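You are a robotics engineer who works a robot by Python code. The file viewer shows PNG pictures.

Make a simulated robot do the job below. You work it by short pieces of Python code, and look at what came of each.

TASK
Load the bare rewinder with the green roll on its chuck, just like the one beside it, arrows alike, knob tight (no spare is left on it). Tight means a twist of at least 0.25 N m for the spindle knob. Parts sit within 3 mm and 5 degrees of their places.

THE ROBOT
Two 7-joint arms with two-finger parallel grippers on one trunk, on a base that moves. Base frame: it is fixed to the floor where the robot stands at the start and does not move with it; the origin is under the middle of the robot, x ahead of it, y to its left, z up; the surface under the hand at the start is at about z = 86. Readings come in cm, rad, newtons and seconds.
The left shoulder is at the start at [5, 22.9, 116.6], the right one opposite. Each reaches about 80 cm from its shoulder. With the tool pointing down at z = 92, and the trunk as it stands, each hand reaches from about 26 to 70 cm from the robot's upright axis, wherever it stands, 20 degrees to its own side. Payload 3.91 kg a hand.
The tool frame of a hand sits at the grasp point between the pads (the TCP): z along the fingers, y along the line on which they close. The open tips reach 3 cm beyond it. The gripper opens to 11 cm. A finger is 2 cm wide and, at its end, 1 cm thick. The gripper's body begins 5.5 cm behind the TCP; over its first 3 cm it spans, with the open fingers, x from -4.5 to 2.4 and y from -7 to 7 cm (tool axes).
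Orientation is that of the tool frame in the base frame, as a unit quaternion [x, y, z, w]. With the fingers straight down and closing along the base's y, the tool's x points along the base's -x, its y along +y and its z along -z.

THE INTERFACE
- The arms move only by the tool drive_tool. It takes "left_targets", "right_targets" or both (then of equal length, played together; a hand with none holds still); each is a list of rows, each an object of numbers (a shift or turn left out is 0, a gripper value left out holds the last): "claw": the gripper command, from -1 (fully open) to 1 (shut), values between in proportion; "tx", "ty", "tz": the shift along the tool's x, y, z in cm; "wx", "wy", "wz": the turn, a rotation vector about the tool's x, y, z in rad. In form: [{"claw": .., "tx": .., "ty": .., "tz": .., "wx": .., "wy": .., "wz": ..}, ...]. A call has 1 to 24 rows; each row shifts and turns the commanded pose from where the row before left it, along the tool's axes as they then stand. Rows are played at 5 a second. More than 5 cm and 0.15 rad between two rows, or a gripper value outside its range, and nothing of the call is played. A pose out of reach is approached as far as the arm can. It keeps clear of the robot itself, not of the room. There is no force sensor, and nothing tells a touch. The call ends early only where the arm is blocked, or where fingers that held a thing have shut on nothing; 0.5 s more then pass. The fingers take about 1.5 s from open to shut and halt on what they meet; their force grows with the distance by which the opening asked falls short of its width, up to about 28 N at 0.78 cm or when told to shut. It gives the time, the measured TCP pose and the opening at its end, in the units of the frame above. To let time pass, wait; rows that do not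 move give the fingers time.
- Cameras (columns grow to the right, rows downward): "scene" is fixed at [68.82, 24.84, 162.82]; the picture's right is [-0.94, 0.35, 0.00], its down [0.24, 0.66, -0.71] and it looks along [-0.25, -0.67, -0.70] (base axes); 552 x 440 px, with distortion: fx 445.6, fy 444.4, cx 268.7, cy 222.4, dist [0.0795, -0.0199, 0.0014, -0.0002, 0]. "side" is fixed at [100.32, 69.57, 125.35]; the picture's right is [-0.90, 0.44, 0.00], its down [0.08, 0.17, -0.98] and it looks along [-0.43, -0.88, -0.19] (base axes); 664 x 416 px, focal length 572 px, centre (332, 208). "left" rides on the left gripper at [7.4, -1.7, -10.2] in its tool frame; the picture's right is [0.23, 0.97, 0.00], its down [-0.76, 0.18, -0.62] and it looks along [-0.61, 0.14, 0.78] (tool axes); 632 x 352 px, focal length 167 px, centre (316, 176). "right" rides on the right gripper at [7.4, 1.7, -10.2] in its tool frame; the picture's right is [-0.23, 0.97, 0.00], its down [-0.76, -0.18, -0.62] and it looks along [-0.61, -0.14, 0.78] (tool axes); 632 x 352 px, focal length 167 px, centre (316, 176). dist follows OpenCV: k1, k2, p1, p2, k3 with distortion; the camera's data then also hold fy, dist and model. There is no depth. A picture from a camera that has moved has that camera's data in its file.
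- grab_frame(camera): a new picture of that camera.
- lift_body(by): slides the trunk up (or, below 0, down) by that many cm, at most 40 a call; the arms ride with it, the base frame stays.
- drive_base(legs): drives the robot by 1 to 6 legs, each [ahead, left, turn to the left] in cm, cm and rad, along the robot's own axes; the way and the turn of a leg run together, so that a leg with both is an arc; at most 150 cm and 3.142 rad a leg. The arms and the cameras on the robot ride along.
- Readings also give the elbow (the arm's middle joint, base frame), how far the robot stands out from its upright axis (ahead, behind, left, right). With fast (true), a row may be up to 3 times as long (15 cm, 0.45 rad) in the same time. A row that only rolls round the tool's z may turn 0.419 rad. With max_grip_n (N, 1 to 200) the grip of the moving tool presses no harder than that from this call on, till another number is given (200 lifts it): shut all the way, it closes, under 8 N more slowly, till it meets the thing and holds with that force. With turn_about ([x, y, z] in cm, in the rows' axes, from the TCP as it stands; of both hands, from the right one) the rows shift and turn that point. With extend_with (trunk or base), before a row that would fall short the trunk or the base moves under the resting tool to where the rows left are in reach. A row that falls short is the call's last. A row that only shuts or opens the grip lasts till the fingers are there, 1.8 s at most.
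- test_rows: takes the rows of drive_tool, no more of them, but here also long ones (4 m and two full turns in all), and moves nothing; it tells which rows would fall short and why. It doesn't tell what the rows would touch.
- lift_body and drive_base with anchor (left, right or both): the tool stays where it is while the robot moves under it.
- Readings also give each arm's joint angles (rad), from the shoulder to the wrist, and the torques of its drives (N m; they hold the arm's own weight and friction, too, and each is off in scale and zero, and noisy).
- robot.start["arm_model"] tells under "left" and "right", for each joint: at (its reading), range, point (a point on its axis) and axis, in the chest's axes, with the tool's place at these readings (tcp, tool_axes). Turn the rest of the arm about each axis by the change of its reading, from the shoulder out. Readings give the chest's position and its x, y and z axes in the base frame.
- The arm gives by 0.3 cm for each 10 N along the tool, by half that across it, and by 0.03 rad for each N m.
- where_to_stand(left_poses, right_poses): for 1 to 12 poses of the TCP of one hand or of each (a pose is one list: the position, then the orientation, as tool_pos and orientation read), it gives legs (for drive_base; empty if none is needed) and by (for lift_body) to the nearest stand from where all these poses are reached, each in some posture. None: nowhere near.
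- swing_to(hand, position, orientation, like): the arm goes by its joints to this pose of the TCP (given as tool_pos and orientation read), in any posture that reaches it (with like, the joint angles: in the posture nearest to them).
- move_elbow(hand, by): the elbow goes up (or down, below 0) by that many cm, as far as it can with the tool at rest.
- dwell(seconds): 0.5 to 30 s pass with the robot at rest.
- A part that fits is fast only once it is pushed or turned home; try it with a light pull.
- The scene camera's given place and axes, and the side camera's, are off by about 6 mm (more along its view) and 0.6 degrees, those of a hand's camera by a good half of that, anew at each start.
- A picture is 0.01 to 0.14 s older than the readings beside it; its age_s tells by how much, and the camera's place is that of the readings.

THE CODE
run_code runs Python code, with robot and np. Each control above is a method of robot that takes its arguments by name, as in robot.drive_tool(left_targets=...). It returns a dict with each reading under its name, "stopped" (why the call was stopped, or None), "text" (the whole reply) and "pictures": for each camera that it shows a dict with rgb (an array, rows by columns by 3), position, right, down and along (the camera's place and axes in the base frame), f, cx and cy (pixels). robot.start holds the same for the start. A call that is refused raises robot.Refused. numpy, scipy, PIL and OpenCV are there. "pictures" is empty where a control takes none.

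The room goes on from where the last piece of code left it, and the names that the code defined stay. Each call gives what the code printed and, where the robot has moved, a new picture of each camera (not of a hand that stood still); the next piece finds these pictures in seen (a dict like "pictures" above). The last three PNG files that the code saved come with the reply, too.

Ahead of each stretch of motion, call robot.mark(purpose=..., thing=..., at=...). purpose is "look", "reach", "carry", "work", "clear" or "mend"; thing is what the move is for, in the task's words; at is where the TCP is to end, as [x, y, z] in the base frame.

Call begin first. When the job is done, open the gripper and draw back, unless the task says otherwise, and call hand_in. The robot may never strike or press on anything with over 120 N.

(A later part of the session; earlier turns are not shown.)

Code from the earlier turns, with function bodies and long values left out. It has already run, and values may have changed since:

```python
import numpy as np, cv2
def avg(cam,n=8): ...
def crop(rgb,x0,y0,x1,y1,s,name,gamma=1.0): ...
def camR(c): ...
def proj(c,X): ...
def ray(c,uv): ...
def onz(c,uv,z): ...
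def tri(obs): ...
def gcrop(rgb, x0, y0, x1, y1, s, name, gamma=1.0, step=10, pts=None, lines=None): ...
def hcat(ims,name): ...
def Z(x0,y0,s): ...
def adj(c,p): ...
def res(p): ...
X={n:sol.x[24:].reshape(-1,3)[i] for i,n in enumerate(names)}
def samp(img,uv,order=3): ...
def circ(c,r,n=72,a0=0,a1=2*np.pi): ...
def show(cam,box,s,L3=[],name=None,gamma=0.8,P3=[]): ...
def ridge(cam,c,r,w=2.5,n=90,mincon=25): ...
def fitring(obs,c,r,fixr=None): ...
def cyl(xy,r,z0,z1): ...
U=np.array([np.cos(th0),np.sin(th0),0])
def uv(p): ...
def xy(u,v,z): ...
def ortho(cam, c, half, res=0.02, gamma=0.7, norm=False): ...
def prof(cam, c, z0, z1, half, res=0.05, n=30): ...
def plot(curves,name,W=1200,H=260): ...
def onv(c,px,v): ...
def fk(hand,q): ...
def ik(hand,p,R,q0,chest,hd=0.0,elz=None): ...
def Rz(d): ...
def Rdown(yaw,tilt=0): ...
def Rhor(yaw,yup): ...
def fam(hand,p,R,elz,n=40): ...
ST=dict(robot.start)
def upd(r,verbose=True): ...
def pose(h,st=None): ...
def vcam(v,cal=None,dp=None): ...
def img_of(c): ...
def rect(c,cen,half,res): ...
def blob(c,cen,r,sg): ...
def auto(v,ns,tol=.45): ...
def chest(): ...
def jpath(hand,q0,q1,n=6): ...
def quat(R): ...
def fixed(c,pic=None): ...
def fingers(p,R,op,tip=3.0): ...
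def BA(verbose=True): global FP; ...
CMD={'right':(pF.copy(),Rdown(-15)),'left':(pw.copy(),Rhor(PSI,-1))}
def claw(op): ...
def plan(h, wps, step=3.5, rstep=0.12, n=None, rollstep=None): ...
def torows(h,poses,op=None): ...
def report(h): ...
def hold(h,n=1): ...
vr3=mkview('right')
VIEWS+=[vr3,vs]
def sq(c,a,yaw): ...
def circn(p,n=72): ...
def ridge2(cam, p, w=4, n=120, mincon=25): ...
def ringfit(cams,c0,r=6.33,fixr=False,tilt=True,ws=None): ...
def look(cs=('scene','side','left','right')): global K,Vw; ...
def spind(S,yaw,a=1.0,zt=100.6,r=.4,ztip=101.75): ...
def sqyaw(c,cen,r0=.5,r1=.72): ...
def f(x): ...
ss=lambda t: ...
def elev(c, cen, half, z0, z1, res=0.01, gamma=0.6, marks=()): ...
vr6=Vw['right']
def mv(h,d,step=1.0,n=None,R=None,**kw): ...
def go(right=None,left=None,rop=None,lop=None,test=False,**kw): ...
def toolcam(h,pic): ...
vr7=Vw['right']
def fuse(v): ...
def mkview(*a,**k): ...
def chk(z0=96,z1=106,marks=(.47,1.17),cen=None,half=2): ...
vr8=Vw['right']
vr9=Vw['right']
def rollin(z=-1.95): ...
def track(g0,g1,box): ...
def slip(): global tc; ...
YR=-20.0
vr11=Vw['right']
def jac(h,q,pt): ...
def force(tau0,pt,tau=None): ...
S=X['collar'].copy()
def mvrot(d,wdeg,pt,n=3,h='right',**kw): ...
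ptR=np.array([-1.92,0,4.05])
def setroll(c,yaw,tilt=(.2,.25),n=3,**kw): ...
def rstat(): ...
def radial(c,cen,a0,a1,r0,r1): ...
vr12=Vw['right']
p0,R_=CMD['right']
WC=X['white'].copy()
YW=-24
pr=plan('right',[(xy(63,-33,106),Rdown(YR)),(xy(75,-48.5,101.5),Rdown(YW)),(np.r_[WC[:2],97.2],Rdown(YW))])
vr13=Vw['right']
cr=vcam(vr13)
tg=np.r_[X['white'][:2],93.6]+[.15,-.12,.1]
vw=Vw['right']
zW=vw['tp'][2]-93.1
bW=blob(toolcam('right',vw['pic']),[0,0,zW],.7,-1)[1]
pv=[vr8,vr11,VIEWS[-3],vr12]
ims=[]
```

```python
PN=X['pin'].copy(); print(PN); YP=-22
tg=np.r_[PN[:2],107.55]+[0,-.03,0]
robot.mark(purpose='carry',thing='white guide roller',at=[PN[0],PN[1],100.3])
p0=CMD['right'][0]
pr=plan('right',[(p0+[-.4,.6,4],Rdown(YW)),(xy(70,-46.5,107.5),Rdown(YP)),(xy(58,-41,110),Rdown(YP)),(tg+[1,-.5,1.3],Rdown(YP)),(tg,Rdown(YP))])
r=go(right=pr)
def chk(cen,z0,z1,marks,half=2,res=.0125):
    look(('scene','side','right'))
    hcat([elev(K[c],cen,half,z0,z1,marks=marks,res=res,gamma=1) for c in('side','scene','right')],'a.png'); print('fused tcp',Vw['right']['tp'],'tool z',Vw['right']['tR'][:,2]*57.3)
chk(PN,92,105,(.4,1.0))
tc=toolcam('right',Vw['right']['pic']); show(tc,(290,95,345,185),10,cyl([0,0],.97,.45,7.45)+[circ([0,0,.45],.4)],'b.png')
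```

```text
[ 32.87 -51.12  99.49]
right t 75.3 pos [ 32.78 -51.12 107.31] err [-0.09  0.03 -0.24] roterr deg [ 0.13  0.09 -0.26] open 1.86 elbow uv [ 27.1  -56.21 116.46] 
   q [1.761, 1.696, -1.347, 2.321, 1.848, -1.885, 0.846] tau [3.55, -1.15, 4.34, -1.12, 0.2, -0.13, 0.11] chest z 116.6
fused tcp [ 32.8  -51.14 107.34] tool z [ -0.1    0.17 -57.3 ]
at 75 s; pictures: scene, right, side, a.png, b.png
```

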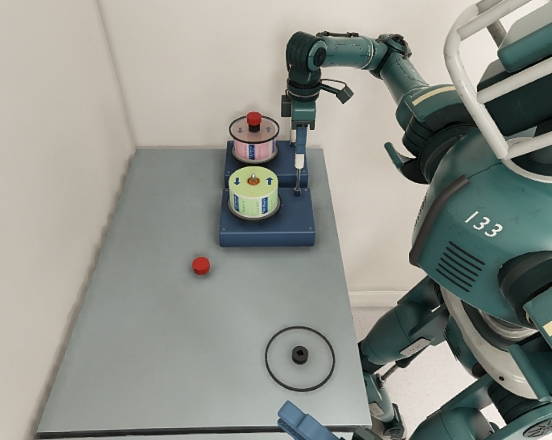

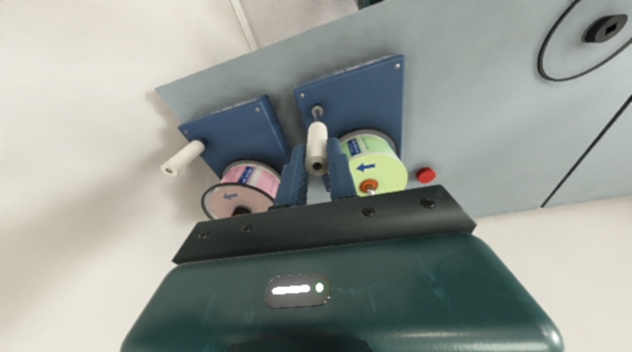

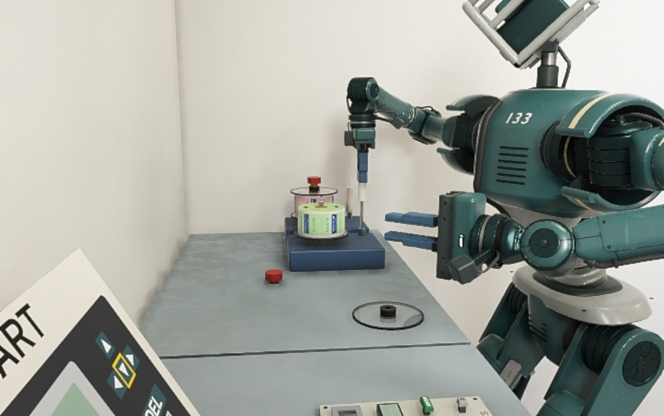

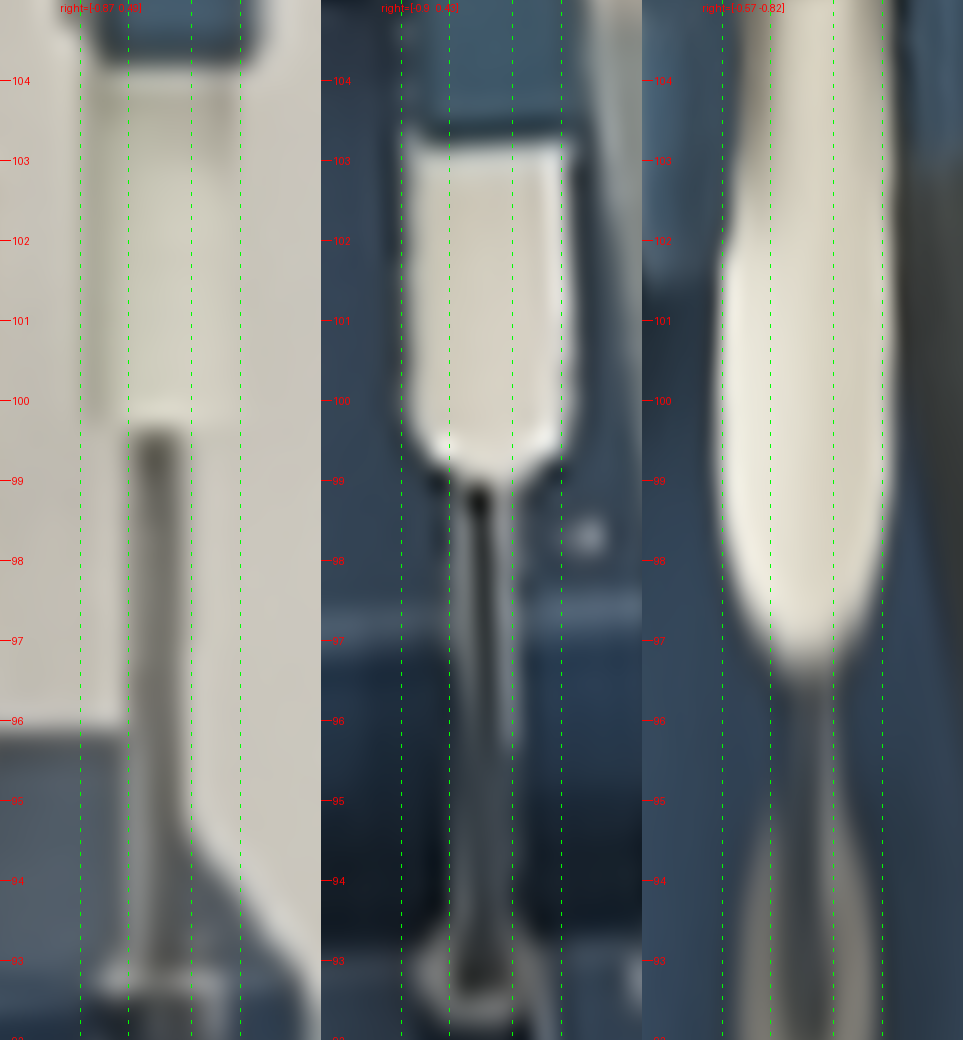

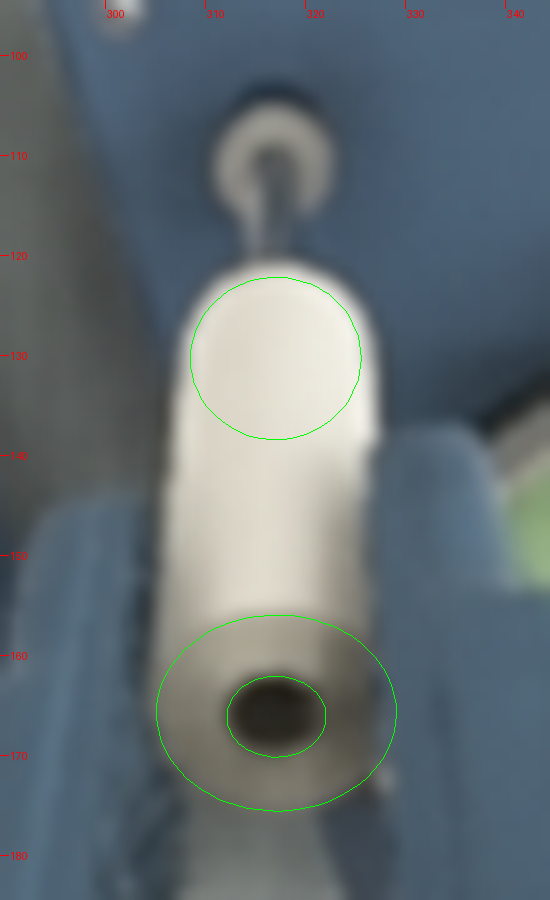

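```python
vr14=Vw['right']; auto(vr14,['A','B','B2','F1'],.6); VIEWS.append(vr14)
tauW=np.array(ST['right_joint torques']); e0=Vw['right']['tp'][2]-CMD['right'][0][2]
r=mv('right',.06*U+[0,0,-.9],n=3); look(('right',)); F=force(tauW,[0,0,7.45]); lag=Vw['right']['tp'][2]-CMD['right'][0][2]-e0; print(Vw['right']['tp'],lag)
tc=toolcam('right',Vw['right']['pic']); show(tc,(290,95,345,185),10,cyl([0,0],.97,.45,7.45)+[circ([0,0,.45],.4)],'b.png')
if lag<.25 and F[2]<5:
    r=mv('right',[0,0,-6.2],step=1.2); look(('right',)); force(tauW,[0,0,7.45]); chk(PN,90,103,(.4,1.0))
```

```text
right t 76.2 pos [ 32.86 -51.11 106.6 ] err [-0.06  0.06 -0.05] roterr deg [ 0.02  0.11 -0.26] open 1.86 elbow uv [ 26.72 -56.38 116.37] 
   q [1.744, 1.703, -1.361, 2.33, 1.827, -1.861, 0.841] tau [2.64, -1.87, 4.04, -0.97, 0.12, -0.02, 0.18] chest z 116.6
F on hand [-0.52  0.06  2.44] res [-0.48 -0.7   0.18  0.06 -0.01 -0.01  0.07]
[ 32.85 -51.19 106.59] 0.15110189324703072
right t 77.7 pos [ 32.96 -51.12 100.44] err [ 0.04  0.05 -0.01] roterr deg [ 0.02  0.11 -0.26] open 1.86 elbow uv [ 25.37 -56.2  116.34] 
   q [1.658, 1.758, -1.522, 2.377, 1.662, -1.677, 0.805] tau [1.9, -0.96, 3.73, -0.59, -0.03, 0.08, 0.15] chest z 116.34
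F on hand [-0.98  0.29  5.12] res [-0.79  0.26  0.38  0.59 -0.05  0.    0.04]
fused tcp [ 32.95 -51.21 100.43] tool z [ -0.17   0.12 -57.3 ]
at 78 s; pictures: scene, right, side, b.png, a.png
```

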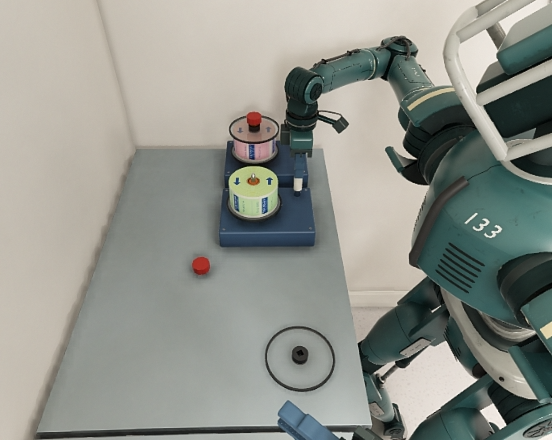

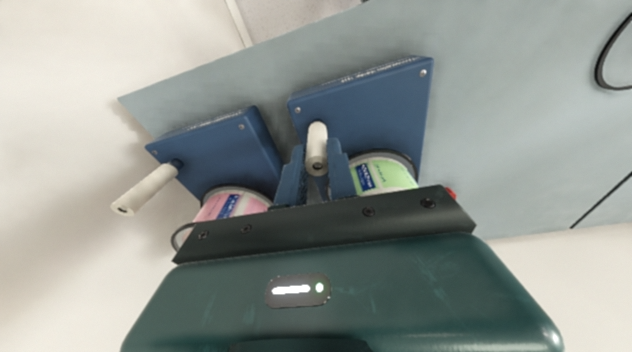

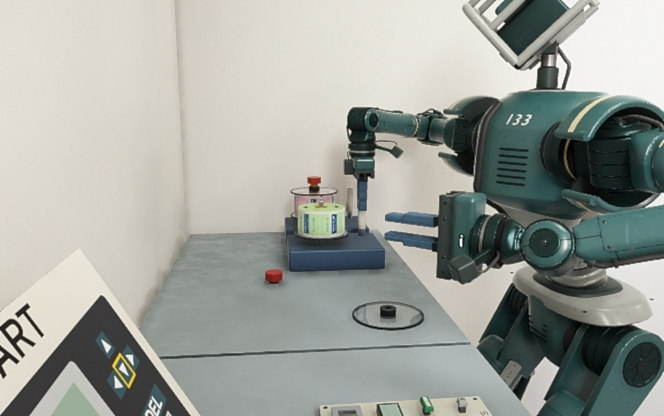

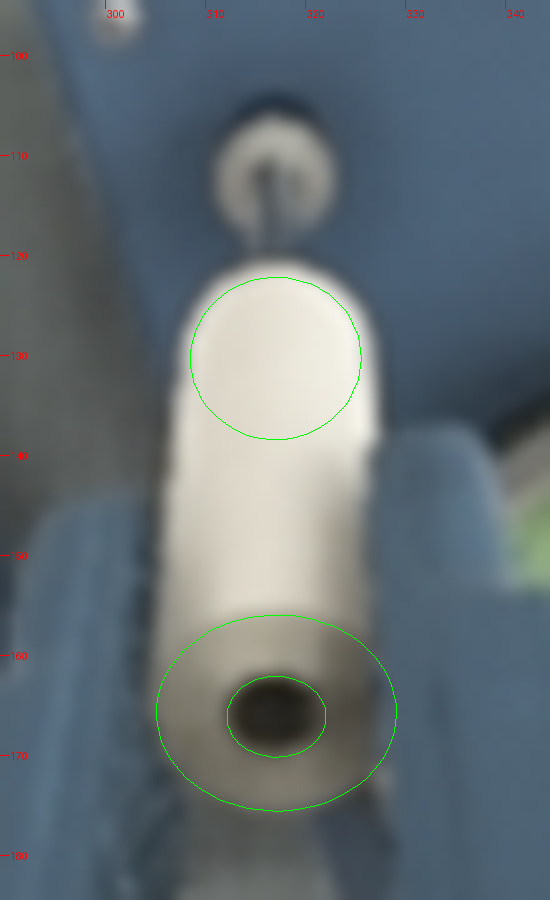

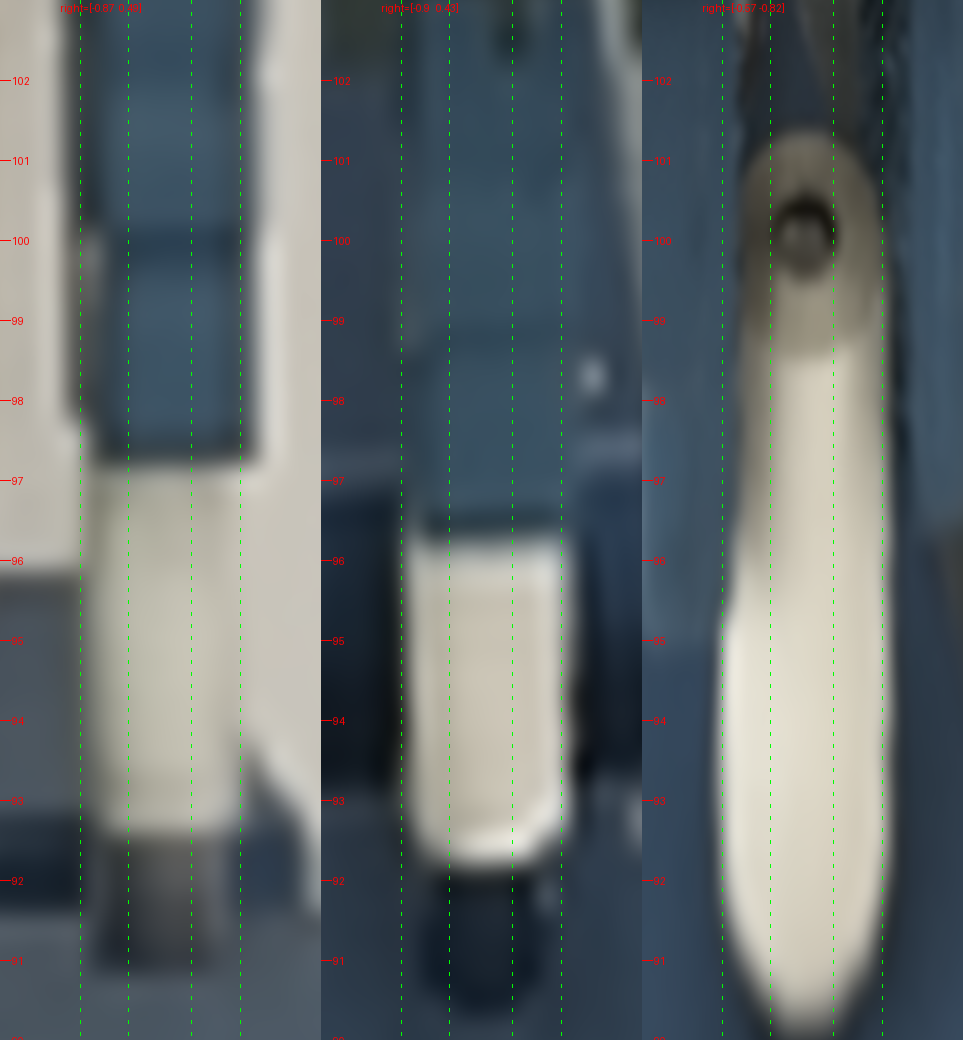

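```python
tau1=np.array(ST['right_joint torques'])
r=mv('right',[0,0,-.3],n=2); look(('right',)); force(tau1,[0,0,7.45]); print(Vw['right']['tp'])
v=Vw['right']; auto(v,['A','B','B2','whiteM'],.6); VIEWS.append(v); BA(False); print(X['whiteM'],X['F1'],v['tp']+v['dp'][:3])
p0=CMD['right'][0]
robot.mark(purpose='clear',thing='white guide roller',at=(p0+[0,0,4]).tolist())
r=go(right=hold('right'),rop=4.6)
F1=X['F1'].copy(); YF=3.5
robot.mark(purpose='reach',thing='upper flange',at=[F1[0],F1[1],89.6])
pr=plan('right',[(p0+[0,0,3.6],Rdown(YP)),(xy(48.5,-28,105.5),Rdown(-16)),(xy(49.5,-6,100),Rdown(0)),(np.r_[F1[:2],92.2],Rdown(YF))])
print(np.array([uv(p_) for p_,_ in pr[:6]]))
r=go(right=pr)
```

```text
right t 78.2 pos [ 32.96 -51.1  100.43] err [0.04 0.07 0.28] roterr deg [ 0.02  0.11 -0.26] open 1.86 elbow uv [ 25.4  -56.24 116.17] 
   q [1.656, 1.758, -1.522, 2.379, 1.658, -1.674, 0.805] tau [0.28, -0.37, 2.34, -0.03, 0.02, 0.18, 0.15] chest z 116.35
F on hand [-0.2  -0.42  6.46] res [-0.26  0.61  0.15  0.33 -0.03  0.01 -0.  ]
[ 32.96 -51.13 100.34]
[ 25.73 -70.91  99.86] [ 48.39 -13.3   87.66] [ 32.91 -51.15 100.38]
right t 79.0 pos [ 32.91 -51.06 100.06] err [-0.01  0.11 -0.09] roterr deg [ 0.02  0.11 -0.26] open 4.52 elbow uv [ 25.4  -56.24 116.17] 
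   q [1.651, 1.759, -1.527, 2.382, 1.649, -1.665, 0.806] tau [2.21, -0.01, 4.09, -0.01, 0.06, 0.0, 0.13] chest z 116.33
[[ 48.27 -37.04 101.87]
 [ 48.27 -36.97 103.95]
 [ 48.32 -34.79 104.82]
 [ 48.41 -30.97 105.35]
 [ 48.52 -27.49 105.5 ]
 [ 48.63 -24.46 105.31]]
right t 82.9 pos [ 48.1  -13.1   92.09] err [-0.29  0.2  -0.11] roterr deg [-0.11 -0.    0.17] open 4.52 elbow uv [ 55.93 -25.3  115.03] 
   q [1.534, 0.201, -1.719, 1.904, 1.487, -1.438, 1.442] tau [11.88, 0.62, 5.71, 0.75, 0.05, 0.01, 0.19] chest z 116.81
at 83 s; pictures: scene, right, side
```

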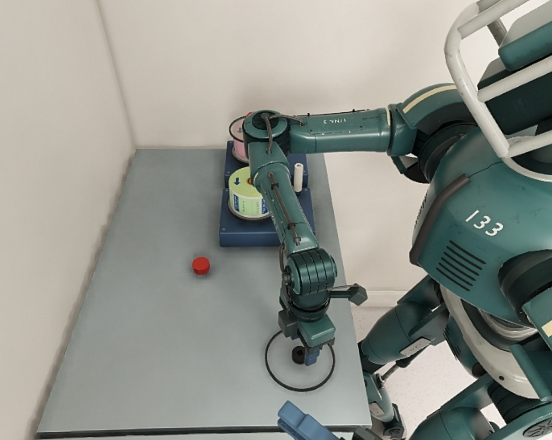

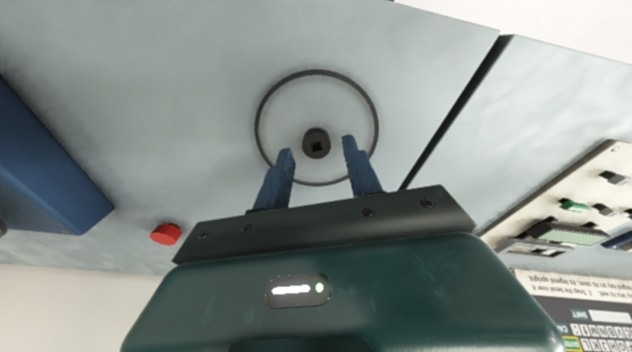

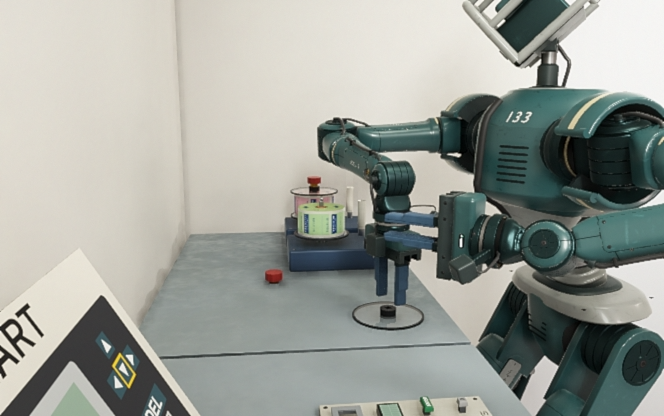

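```python
look(('right','scene','side')); v=Vw['right']; auto(v,['F1'],.6); VIEWS.append(v); BA(False); cr=vcam(v); F1=X['F1'].copy(); tp=v['tp']+v['dp'][:3]; print(F1,tp,sqyaw(cr,F1))
print('roller top',tri([(K['scene'],blob(K['scene'],np.r_[PN[:2],99.9],.7,-1)[0]),(K['side'],proj(K['side'],np.r_[PN[:2],99.9])[0])]))
r=mv('right',np.r_[F1[:2],89.65]-tp,step=1.5)
look(('right',)); v=Vw['right']; tc=toolcam('right',v['pic']); zF=v['tp'][2]-F1[2]; b=blob(tc,[0,0,zF],1,-1)[1]; print(b,v['tp'])
if np.abs(b[:2]).max()<.35:
    r=go(right=hold('right'),rop=0)
    look(('right',)); v=Vw['right']; tc=toolcam('right',v['pic']); bF=blob(tc,[0,0,zF],1,-1)[1]; print(bF,sqyaw(tc,bF)); ringfit([tc],[0,0,zF+1.4],fixr=True)
    hcat([ortho(tc,[0,0,zF],2,.007,.5),ortho(cr,X['knob'],2.5,.008)],'a.png')
```

```text
[ 48.4  -13.3   87.68] [ 48.05 -13.13  92.12] 3.6218371201155435
roller top (array([ 32.88, -51.11,  99.9 ]), [array([0., 0.]), array([-0., -0.])])
right t 83.9 pos [ 48.65 -13.26  89.6 ] err [-0.09  0.21 -0.13] roterr deg [-0.12  0.11  0.05] open 4.52 elbow uv [ 55.43 -25.65 113.97] 
   q [1.491, 0.199, -1.756, 1.866, 1.435, -1.403, 1.417] tau [11.32, -0.42, 5.35, 0.56, 0.08, -0.02, 0.09] chest z 116.81
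[0.26 0.05 1.95] [ 48.68 -13.33  89.63]
right t 84.6 pos [ 48.65 -13.26  89.59] err [-0.09  0.21 -0.14] roterr deg [-0.12  0.11  0.05] open 2.9 elbow uv [ 55.43 -25.65 113.97] 
   q [1.491, 0.199, -1.756, 1.866, 1.435, -1.403, 1.417] tau [11.66, -0.07, 5.44, 0.82, 0.16, -0.04, 0.13] chest z 116.81
[ 0.29 -0.02  1.95] 89.45381690494591
ring [ 0.28 -0.02  3.33  6.33] tilt deg [-0.07  0.34] rms 0.10 [101]
at 85 s; pictures: scene, right, side, a.png
```

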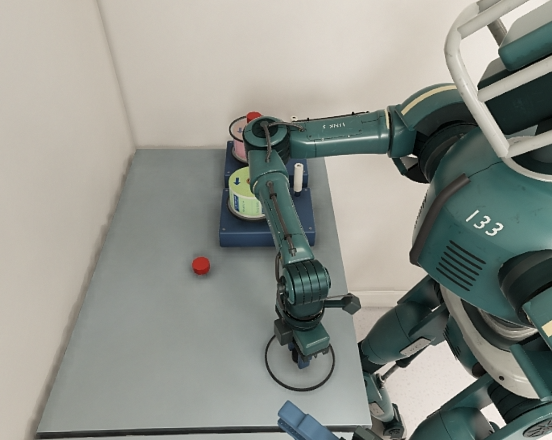

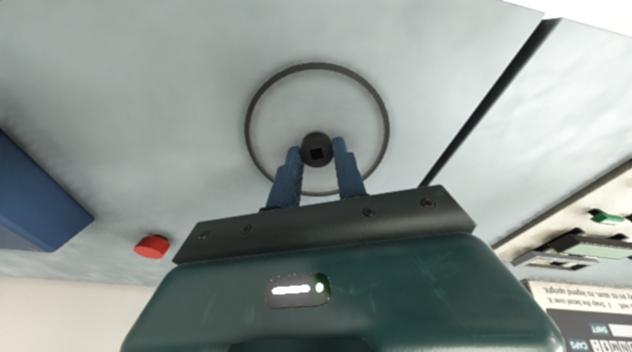

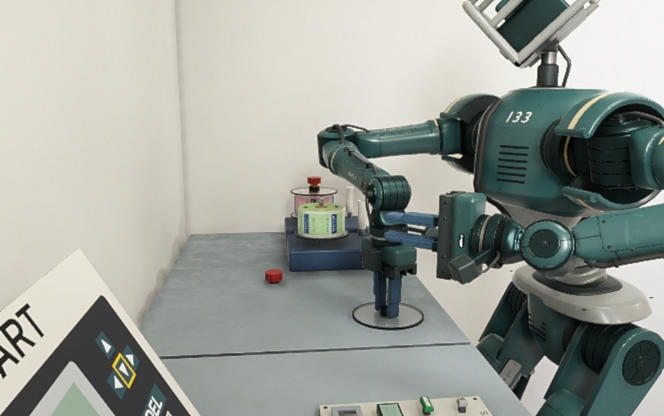

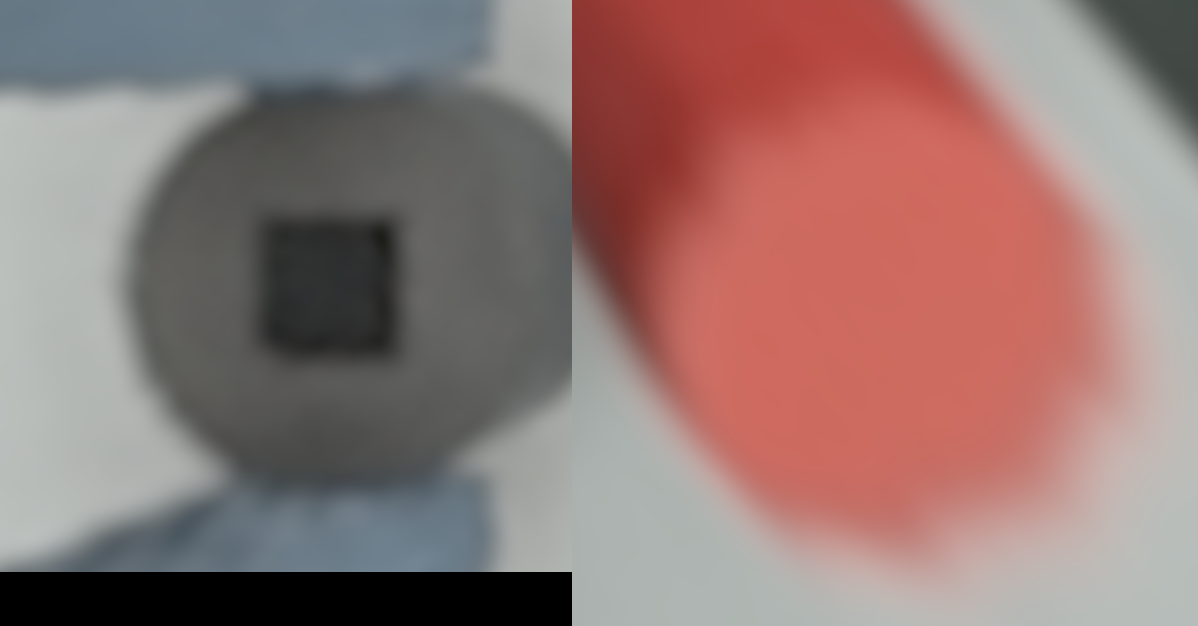

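```python
offF=np.array([.28,-.01,0]); YF2=-20.4
SA=np.array([44.45,-50.05,0])
tg=SA-Rdown(YF2)@offF+[0,0,105.85]+[.03,-.05,0]
robot.mark(purpose='carry',thing='upper flange',at=[tg[0],tg[1],103.0])
p0=CMD['right'][0]
pr=plan('right',[(p0+[0,-.5,3],Rdown(YF)),(xy(54,-12,103),Rdown(-8)),(tg+[.5,4,1.4],Rdown(-19)),(tg,Rdown(YF2))])
for p_,R_ in pr: print(np.round(np.linalg.norm((p_+R_@offF-SA)[:2]),1),round(p_[2]-3.53,1),end=' | ')
r=go(right=pr)
chk(S,97,106,(.47,1.48),half=2.5)
tc=toolcam('right',Vw['right']['pic']); ringfit([tc],[0,0,zF+1.4],fixr=True); ringfit([K['scene'],K['side']],np.r_[S[:2],102.5]); print(Vw['right']['tp']+Vw['right']['tR']@offF)
```

```text
36.6 87.7 | 35.9 90.1 | 34.2 92.3 | 31.7 94.3 | 28.7 96.0 | 25.4 97.6 | 22.2 98.9 | 19.3 100.0 | 16.4 101.1 | 13.3 102.1 | 10.2 102.9 | 7.1 103.5 | 4.0 103.7 | 1.3 103.0 | 0.1 102.3 | right t 88.7 pos [ 44.94 -50.07 105.81] err [ 0.19  0.12 -0.04] roterr deg [0.02 0.11 0.01] open 2.9 elbow uv [ 38.55 -52.99 118.29] 
   q [1.745, 1.306, -1.492, 2.012, 1.723, -1.773, 0.873] tau [8.47, -1.61, 5.55, -0.72, 0.2, -0.13, 0.16] chest z 116.63
fused tcp [ 44.98 -50.12 105.82] tool z [ -0.1    0.04 -57.3 ]
ring [ 0.27 -0.02  3.33  6.33] tilt deg [-0.12  0.44] rms 0.19 [69]
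ring [ 44.62 -50.08 102.39   6.29] tilt deg [-0.59  0.22] rms 0.37 [78, 77]
[ 44.72 -50.03 105.82]
at 89 s; pictures: scene, right, side, a.png
```

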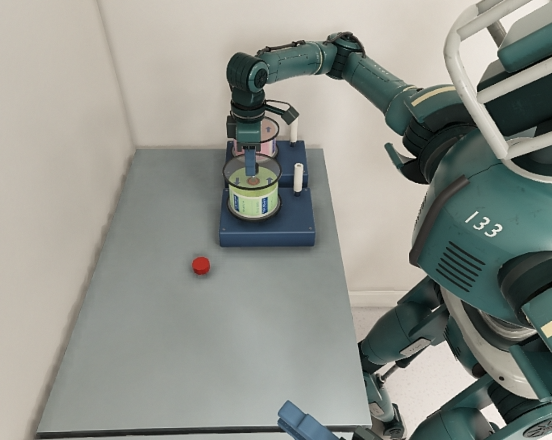

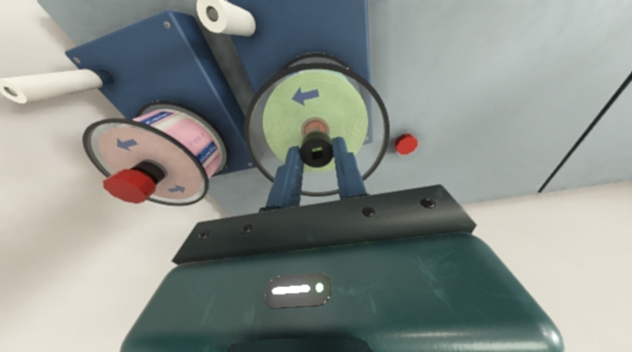

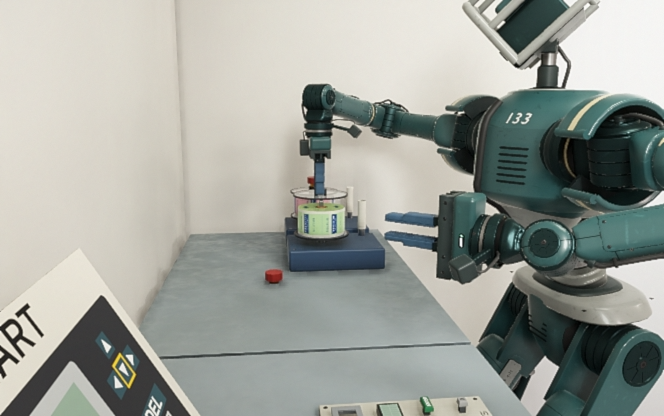

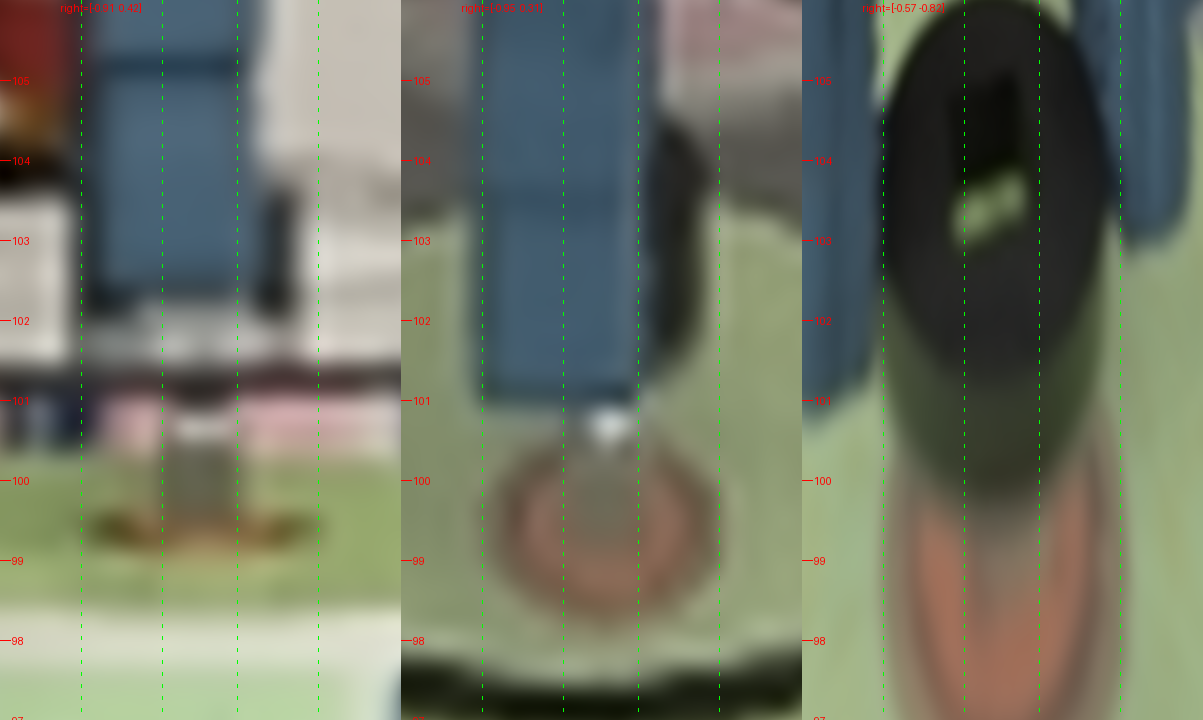

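```python
r=mv('right',[-.12,0,-.3],n=2)
chk(S,97,106,(.47,1.48),half=2.5); print(Vw['right']['tp']+Vw['right']['tR']@offF)
```

```text
right t 89.6 pos [ 44.61 -50.05 105.55] err [-0.02  0.14  0.  ] roterr deg [0.02 0.11 0.01] open 2.9 elbow uv [ 38.11 -52.96 118.1 ] 
   q [1.74, 1.318, -1.494, 2.028, 1.721, -1.768, 0.876] tau [7.48, -1.71, 5.35, -1.02, 0.14, -0.05, 0.11] chest z 116.63
fused tcp [ 44.57 -50.09 105.51] tool z [ -0.14   0.13 -57.3 ]
[ 44.3  -50.   105.51]
at 90 s; pictures: scene, right, side, a.png
```

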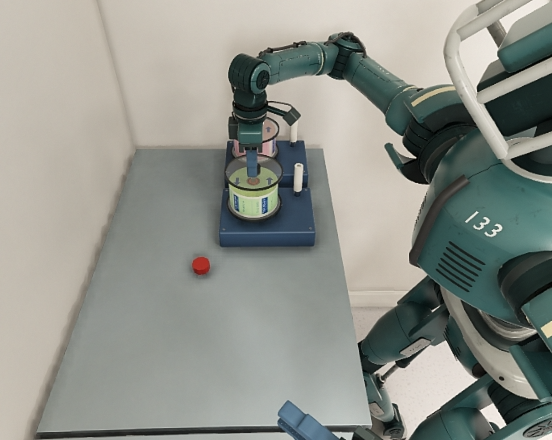

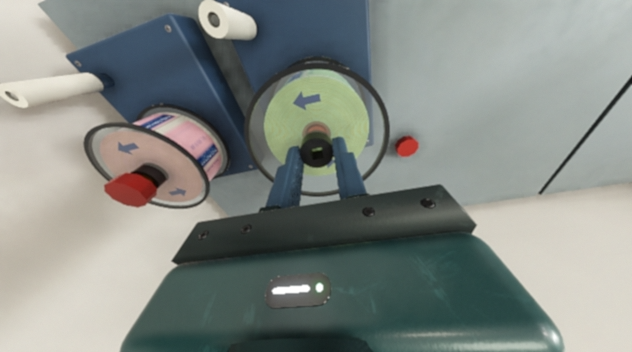

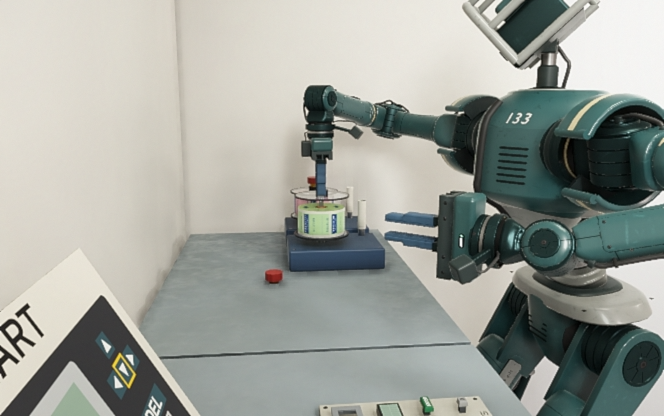

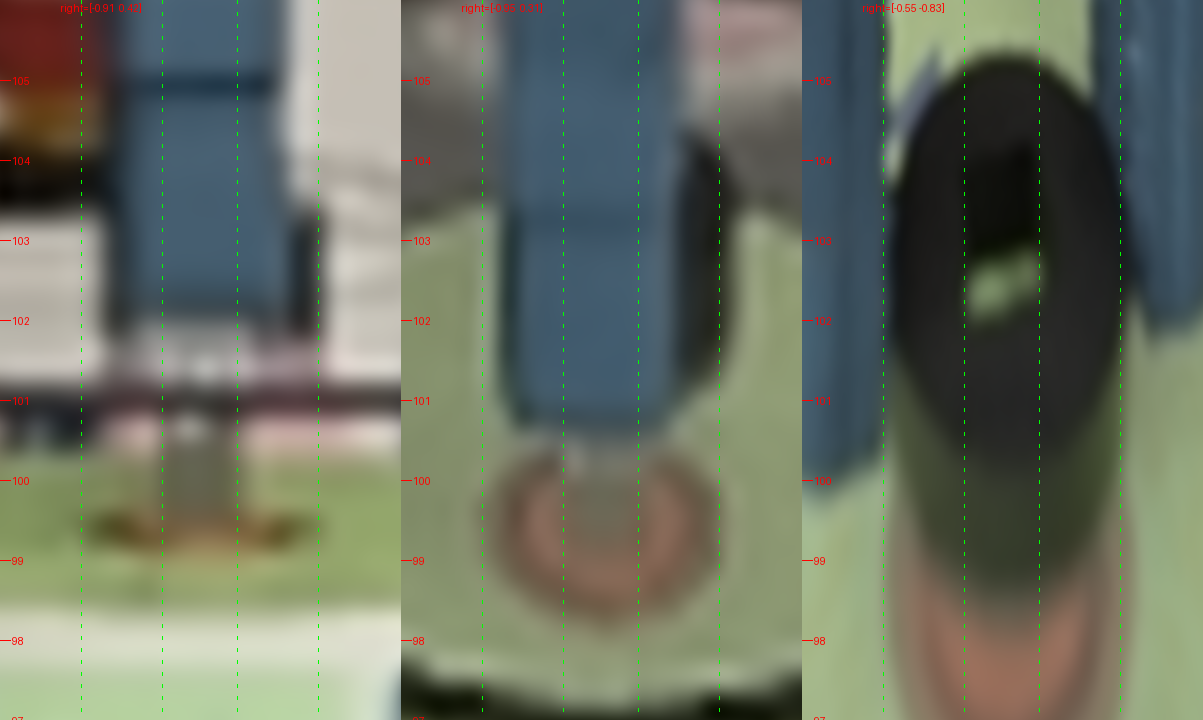

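```python
tauF=np.array(ST['right_joint torques']); p0,R_=CMD['right']; d=np.array([.1,-.09,0])
r=go(right=[(p0+d+[0,0,z],R_) for z in(-.05,-.2,-.55,-.95,-1.3,-1.55)])
def fstat():
    look(('right',)); v=Vw['right']; F=force(tauF,[0,0,3.5]); lag=v['tp'][2]-CMD['right'][0][2]; print(v['tp']+v['tR']@offF,'lag',lag); ringfit([toolcam('right',v['pic'])],[0.28,0,zF+1.4],fixr=True); return lag,F
lag,F=fstat()
if lag<.2 and F[2]<5:
    r=mv('right',[0,0,-1.1],n=3); fstat(); chk(S,97,106,(.47,1.48),half=7,res=.03)
```

```text
right t 91.2 pos [ 44.72 -50.   103.99] err [-0.01  0.28 -0.01] roterr deg [0.   0.   0.01] open 2.9 elbow uv [ 38.24 -53.3  118.28] 
   q [1.758, 1.325, -1.562, 2.037, 1.7, -1.717, 0.871] tau [7.25, -1.55, 5.2, -0.38, 0.41, -0.09, 0.12] chest z 116.64
F on hand [ 0.82 -1.06  0.27] res [ 0.02  0.29  0.05  0.28 -0.03  0.    0.01]
[ 44.47 -50.01 104.  ] lag -0.004901195654056778
ring [0.25 0.01 3.37 6.33] tilt deg [0.2  0.32] rms 0.10 [60]
right t 92.1 pos [ 44.8  -50.07 102.98] err [0.07 0.21 0.08] roterr deg [ 0.07 -0.25  0.12] open 2.9 elbow uv [ 38.01 -53.32 118.1 ] 
   q [1.737, 1.333, -1.571, 2.046, 1.681, -1.691, 0.867] tau [6.28, -0.27, 4.36, -0.2, 0.52, -0.53, 0.1] chest z 116.65
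F on hand [ 2.79 -0.48  2.01] res [-0.06  1.05  0.09  0.27 -0.02  0.02 -0.01]
[ 44.51 -50.02 103.04] lag 0.13612557485708976
ring [ 0.29 -0.02  3.34  6.33] tilt deg [-0.2   0.24] rms 0.09 [55]
fused tcp [ 44.77 -50.11 103.04] tool z [  0.2    0.13 -57.3 ]
at 92 s; pictures: scene, right, side, a.png
```

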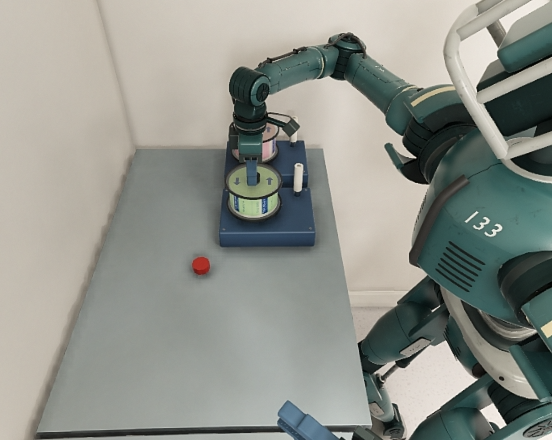

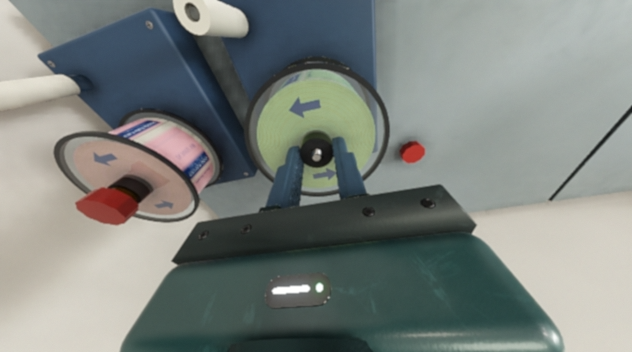

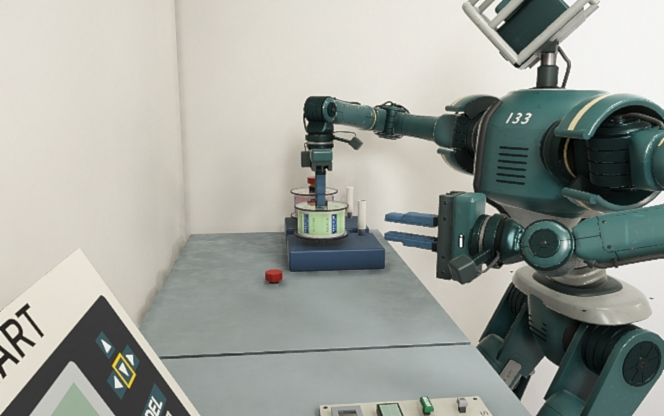

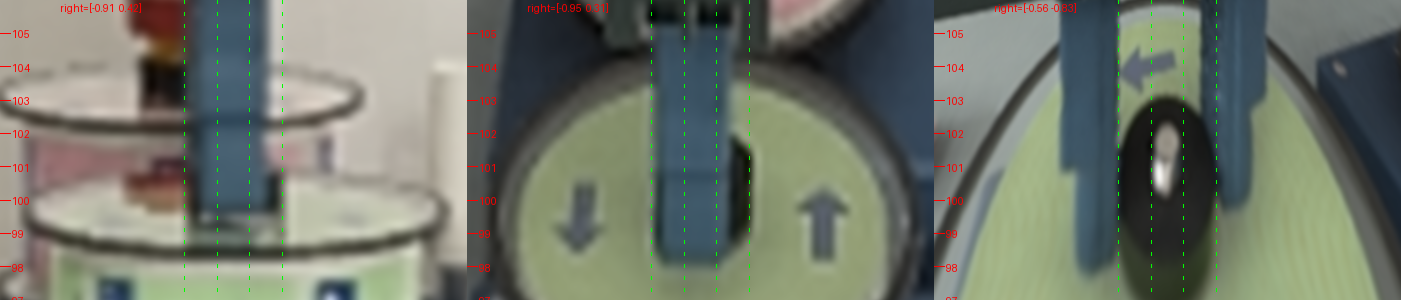

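```python
ims=[ortho(c,X['knob'],2.6,.012,.8) for c in (K['right'],vcam(vr3),vcam(vr9),vcam(vr7))]
hcat(ims,'a.png')
hcat([ortho(vcam(vr6),X['knobM'],2.6,.008,.8),show(vcam(vr12),(0,220,130,305),7)],'b.png')
print(r['text'])
```

```text
t: 92.1
left_tool_pos: [57.52, 5.62, 107.28]
left_orientation: [0.684, 0.182, 0.184, 0.682]
left_opening: 1.54
left_joint angles: [1.353, 1.688, -1.754, 2.354, -2.279, -0.323, 1.984]
left_joint torques: [3.58, 2.65, 4.47, 1.65, 0.12, -1.07, -0.08]
left_elbow: [28.96, 43.63, 116.56]
right_tool_pos: [44.8, -50.07, 102.98]
right_orientation: [0.176, 0.984, 0.001, 0.002]
right_opening: 2.9
right_joint angles: [1.737, 1.333, -1.571, 2.046, 1.681, -1.691, 0.867]
right_joint torques: [6.28, -0.27, 4.36, -0.2, 0.52, -0.53, 0.1]
right_elbow: [17.77, -63.03, 118.1]
right joints allow a turn about the tool's z of: [2.094, -3.84]
trunk travel left (down, up): [-38.6, 11.7]
robot x, y, heading: [14.66, -8.65, -0.207]
stands out: [42.6, 29.5, 60.2, 58.8]
chest position: [14.66, -8.67, 116.65]
chest axes: [[0.9786, -0.2057, -0.0002], [0.2057, 0.9786, -0.0002], [0.0002, 0.0002, 1.0]]
at 92 s; pictures: a.png, b.png
```

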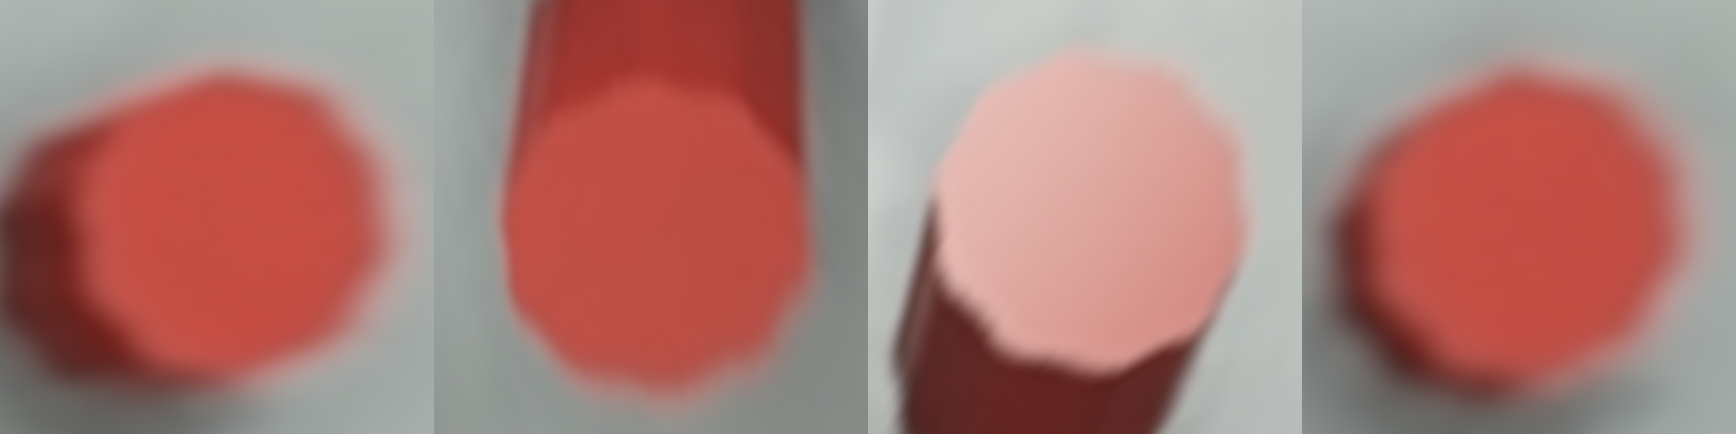

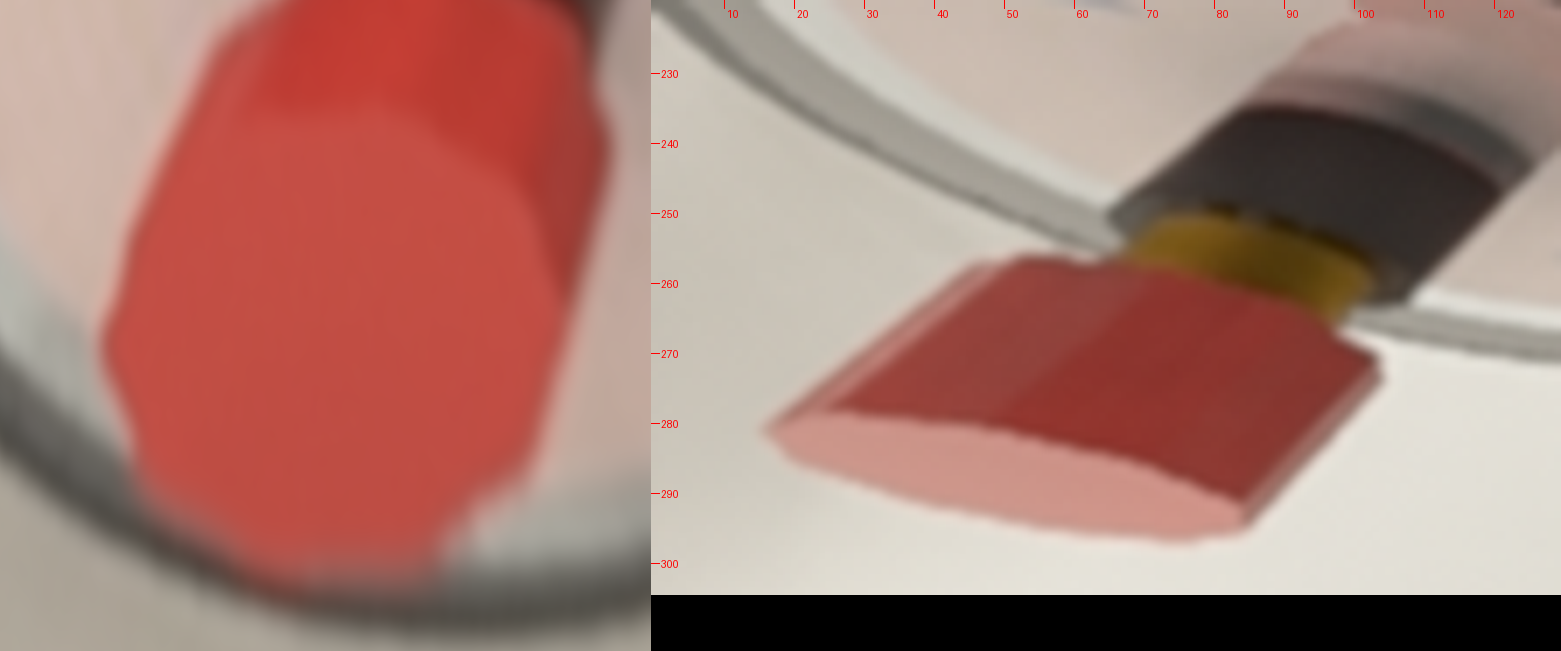

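```python
p0=CMD['right'][0]
robot.mark(purpose='clear',thing='upper flange',at=(p0+[0,0,3]).tolist())
r=go(right=hold('right'),rop=5.4)
KN=X['knob']+[.1,-.1,0]; YK=94
robot.mark(purpose='reach',thing='spindle knob',at=[KN[0],KN[1],89.85])
pr=plan('right',[(p0+[.3,0,2.8],Rdown(-17)),(p0*.35+np.r_[KN[:2],103]*.65,Rdown(55)),(np.r_[KN[:2],92.6],Rdown(YK))],rstep=.13)
print(len(pr),max(np.linalg.norm([w['wx'],w['wy'],w['wz']]) for w in torows('right',pr)))
r=go(right=pr)
look(('right','scene','side')); v=Vw['right']
ringfit([K['scene'],K['side']],np.r_[S[:2],99.7]); ringfit([K['scene'],K['side']],np.r_[X['knobM'][:2],99.7])
hcat([ortho(K['right'],KN,2.6,.008,.8)],'a.png'); print(KN,v['tp'])
```

```text
right t 92.8 pos [ 44.61 -50.1  102.9 ] err [-0.12  0.18  0.  ] roterr deg [ 0.07 -0.25  0.12] open 5.39 elbow uv [ 37.79 -53.49 118.05] 
   q [1.735, 1.333, -1.573, 2.046, 1.679, -1.689, 0.867] tau [7.65, -1.62, 5.3, -0.6, 0.15, -0.11, 0.13] chest z 116.64
19 0.11518
right t 97.2 pos [ 60.13 -40.02  92.56] err [-0.17  0.14 -0.04] roterr deg [0.08 0.08 0.13] open 5.39 elbow uv [ 51.61 -40.66 114.55] 
   q [1.497, 0.728, -1.627, 1.555, 1.52, -1.464, -1.018] tau [14.01, 0.04, 6.0, 0.65, 0.2, -0.17, 0.18] chest z 116.79
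ring [ 44.37 -49.98  99.63   6.26] tilt deg [-0.13  0.3 ] rms 0.23 [64, 69]
ring [ 37.57 -70.22  99.64   6.71] tilt deg [-0.58 -0.85] rms 0.33 [54, 54]
[ 60.3  -40.16  88.38] [ 60.15 -40.    92.56]
at 97 s; pictures: scene, right, side, a.png
```

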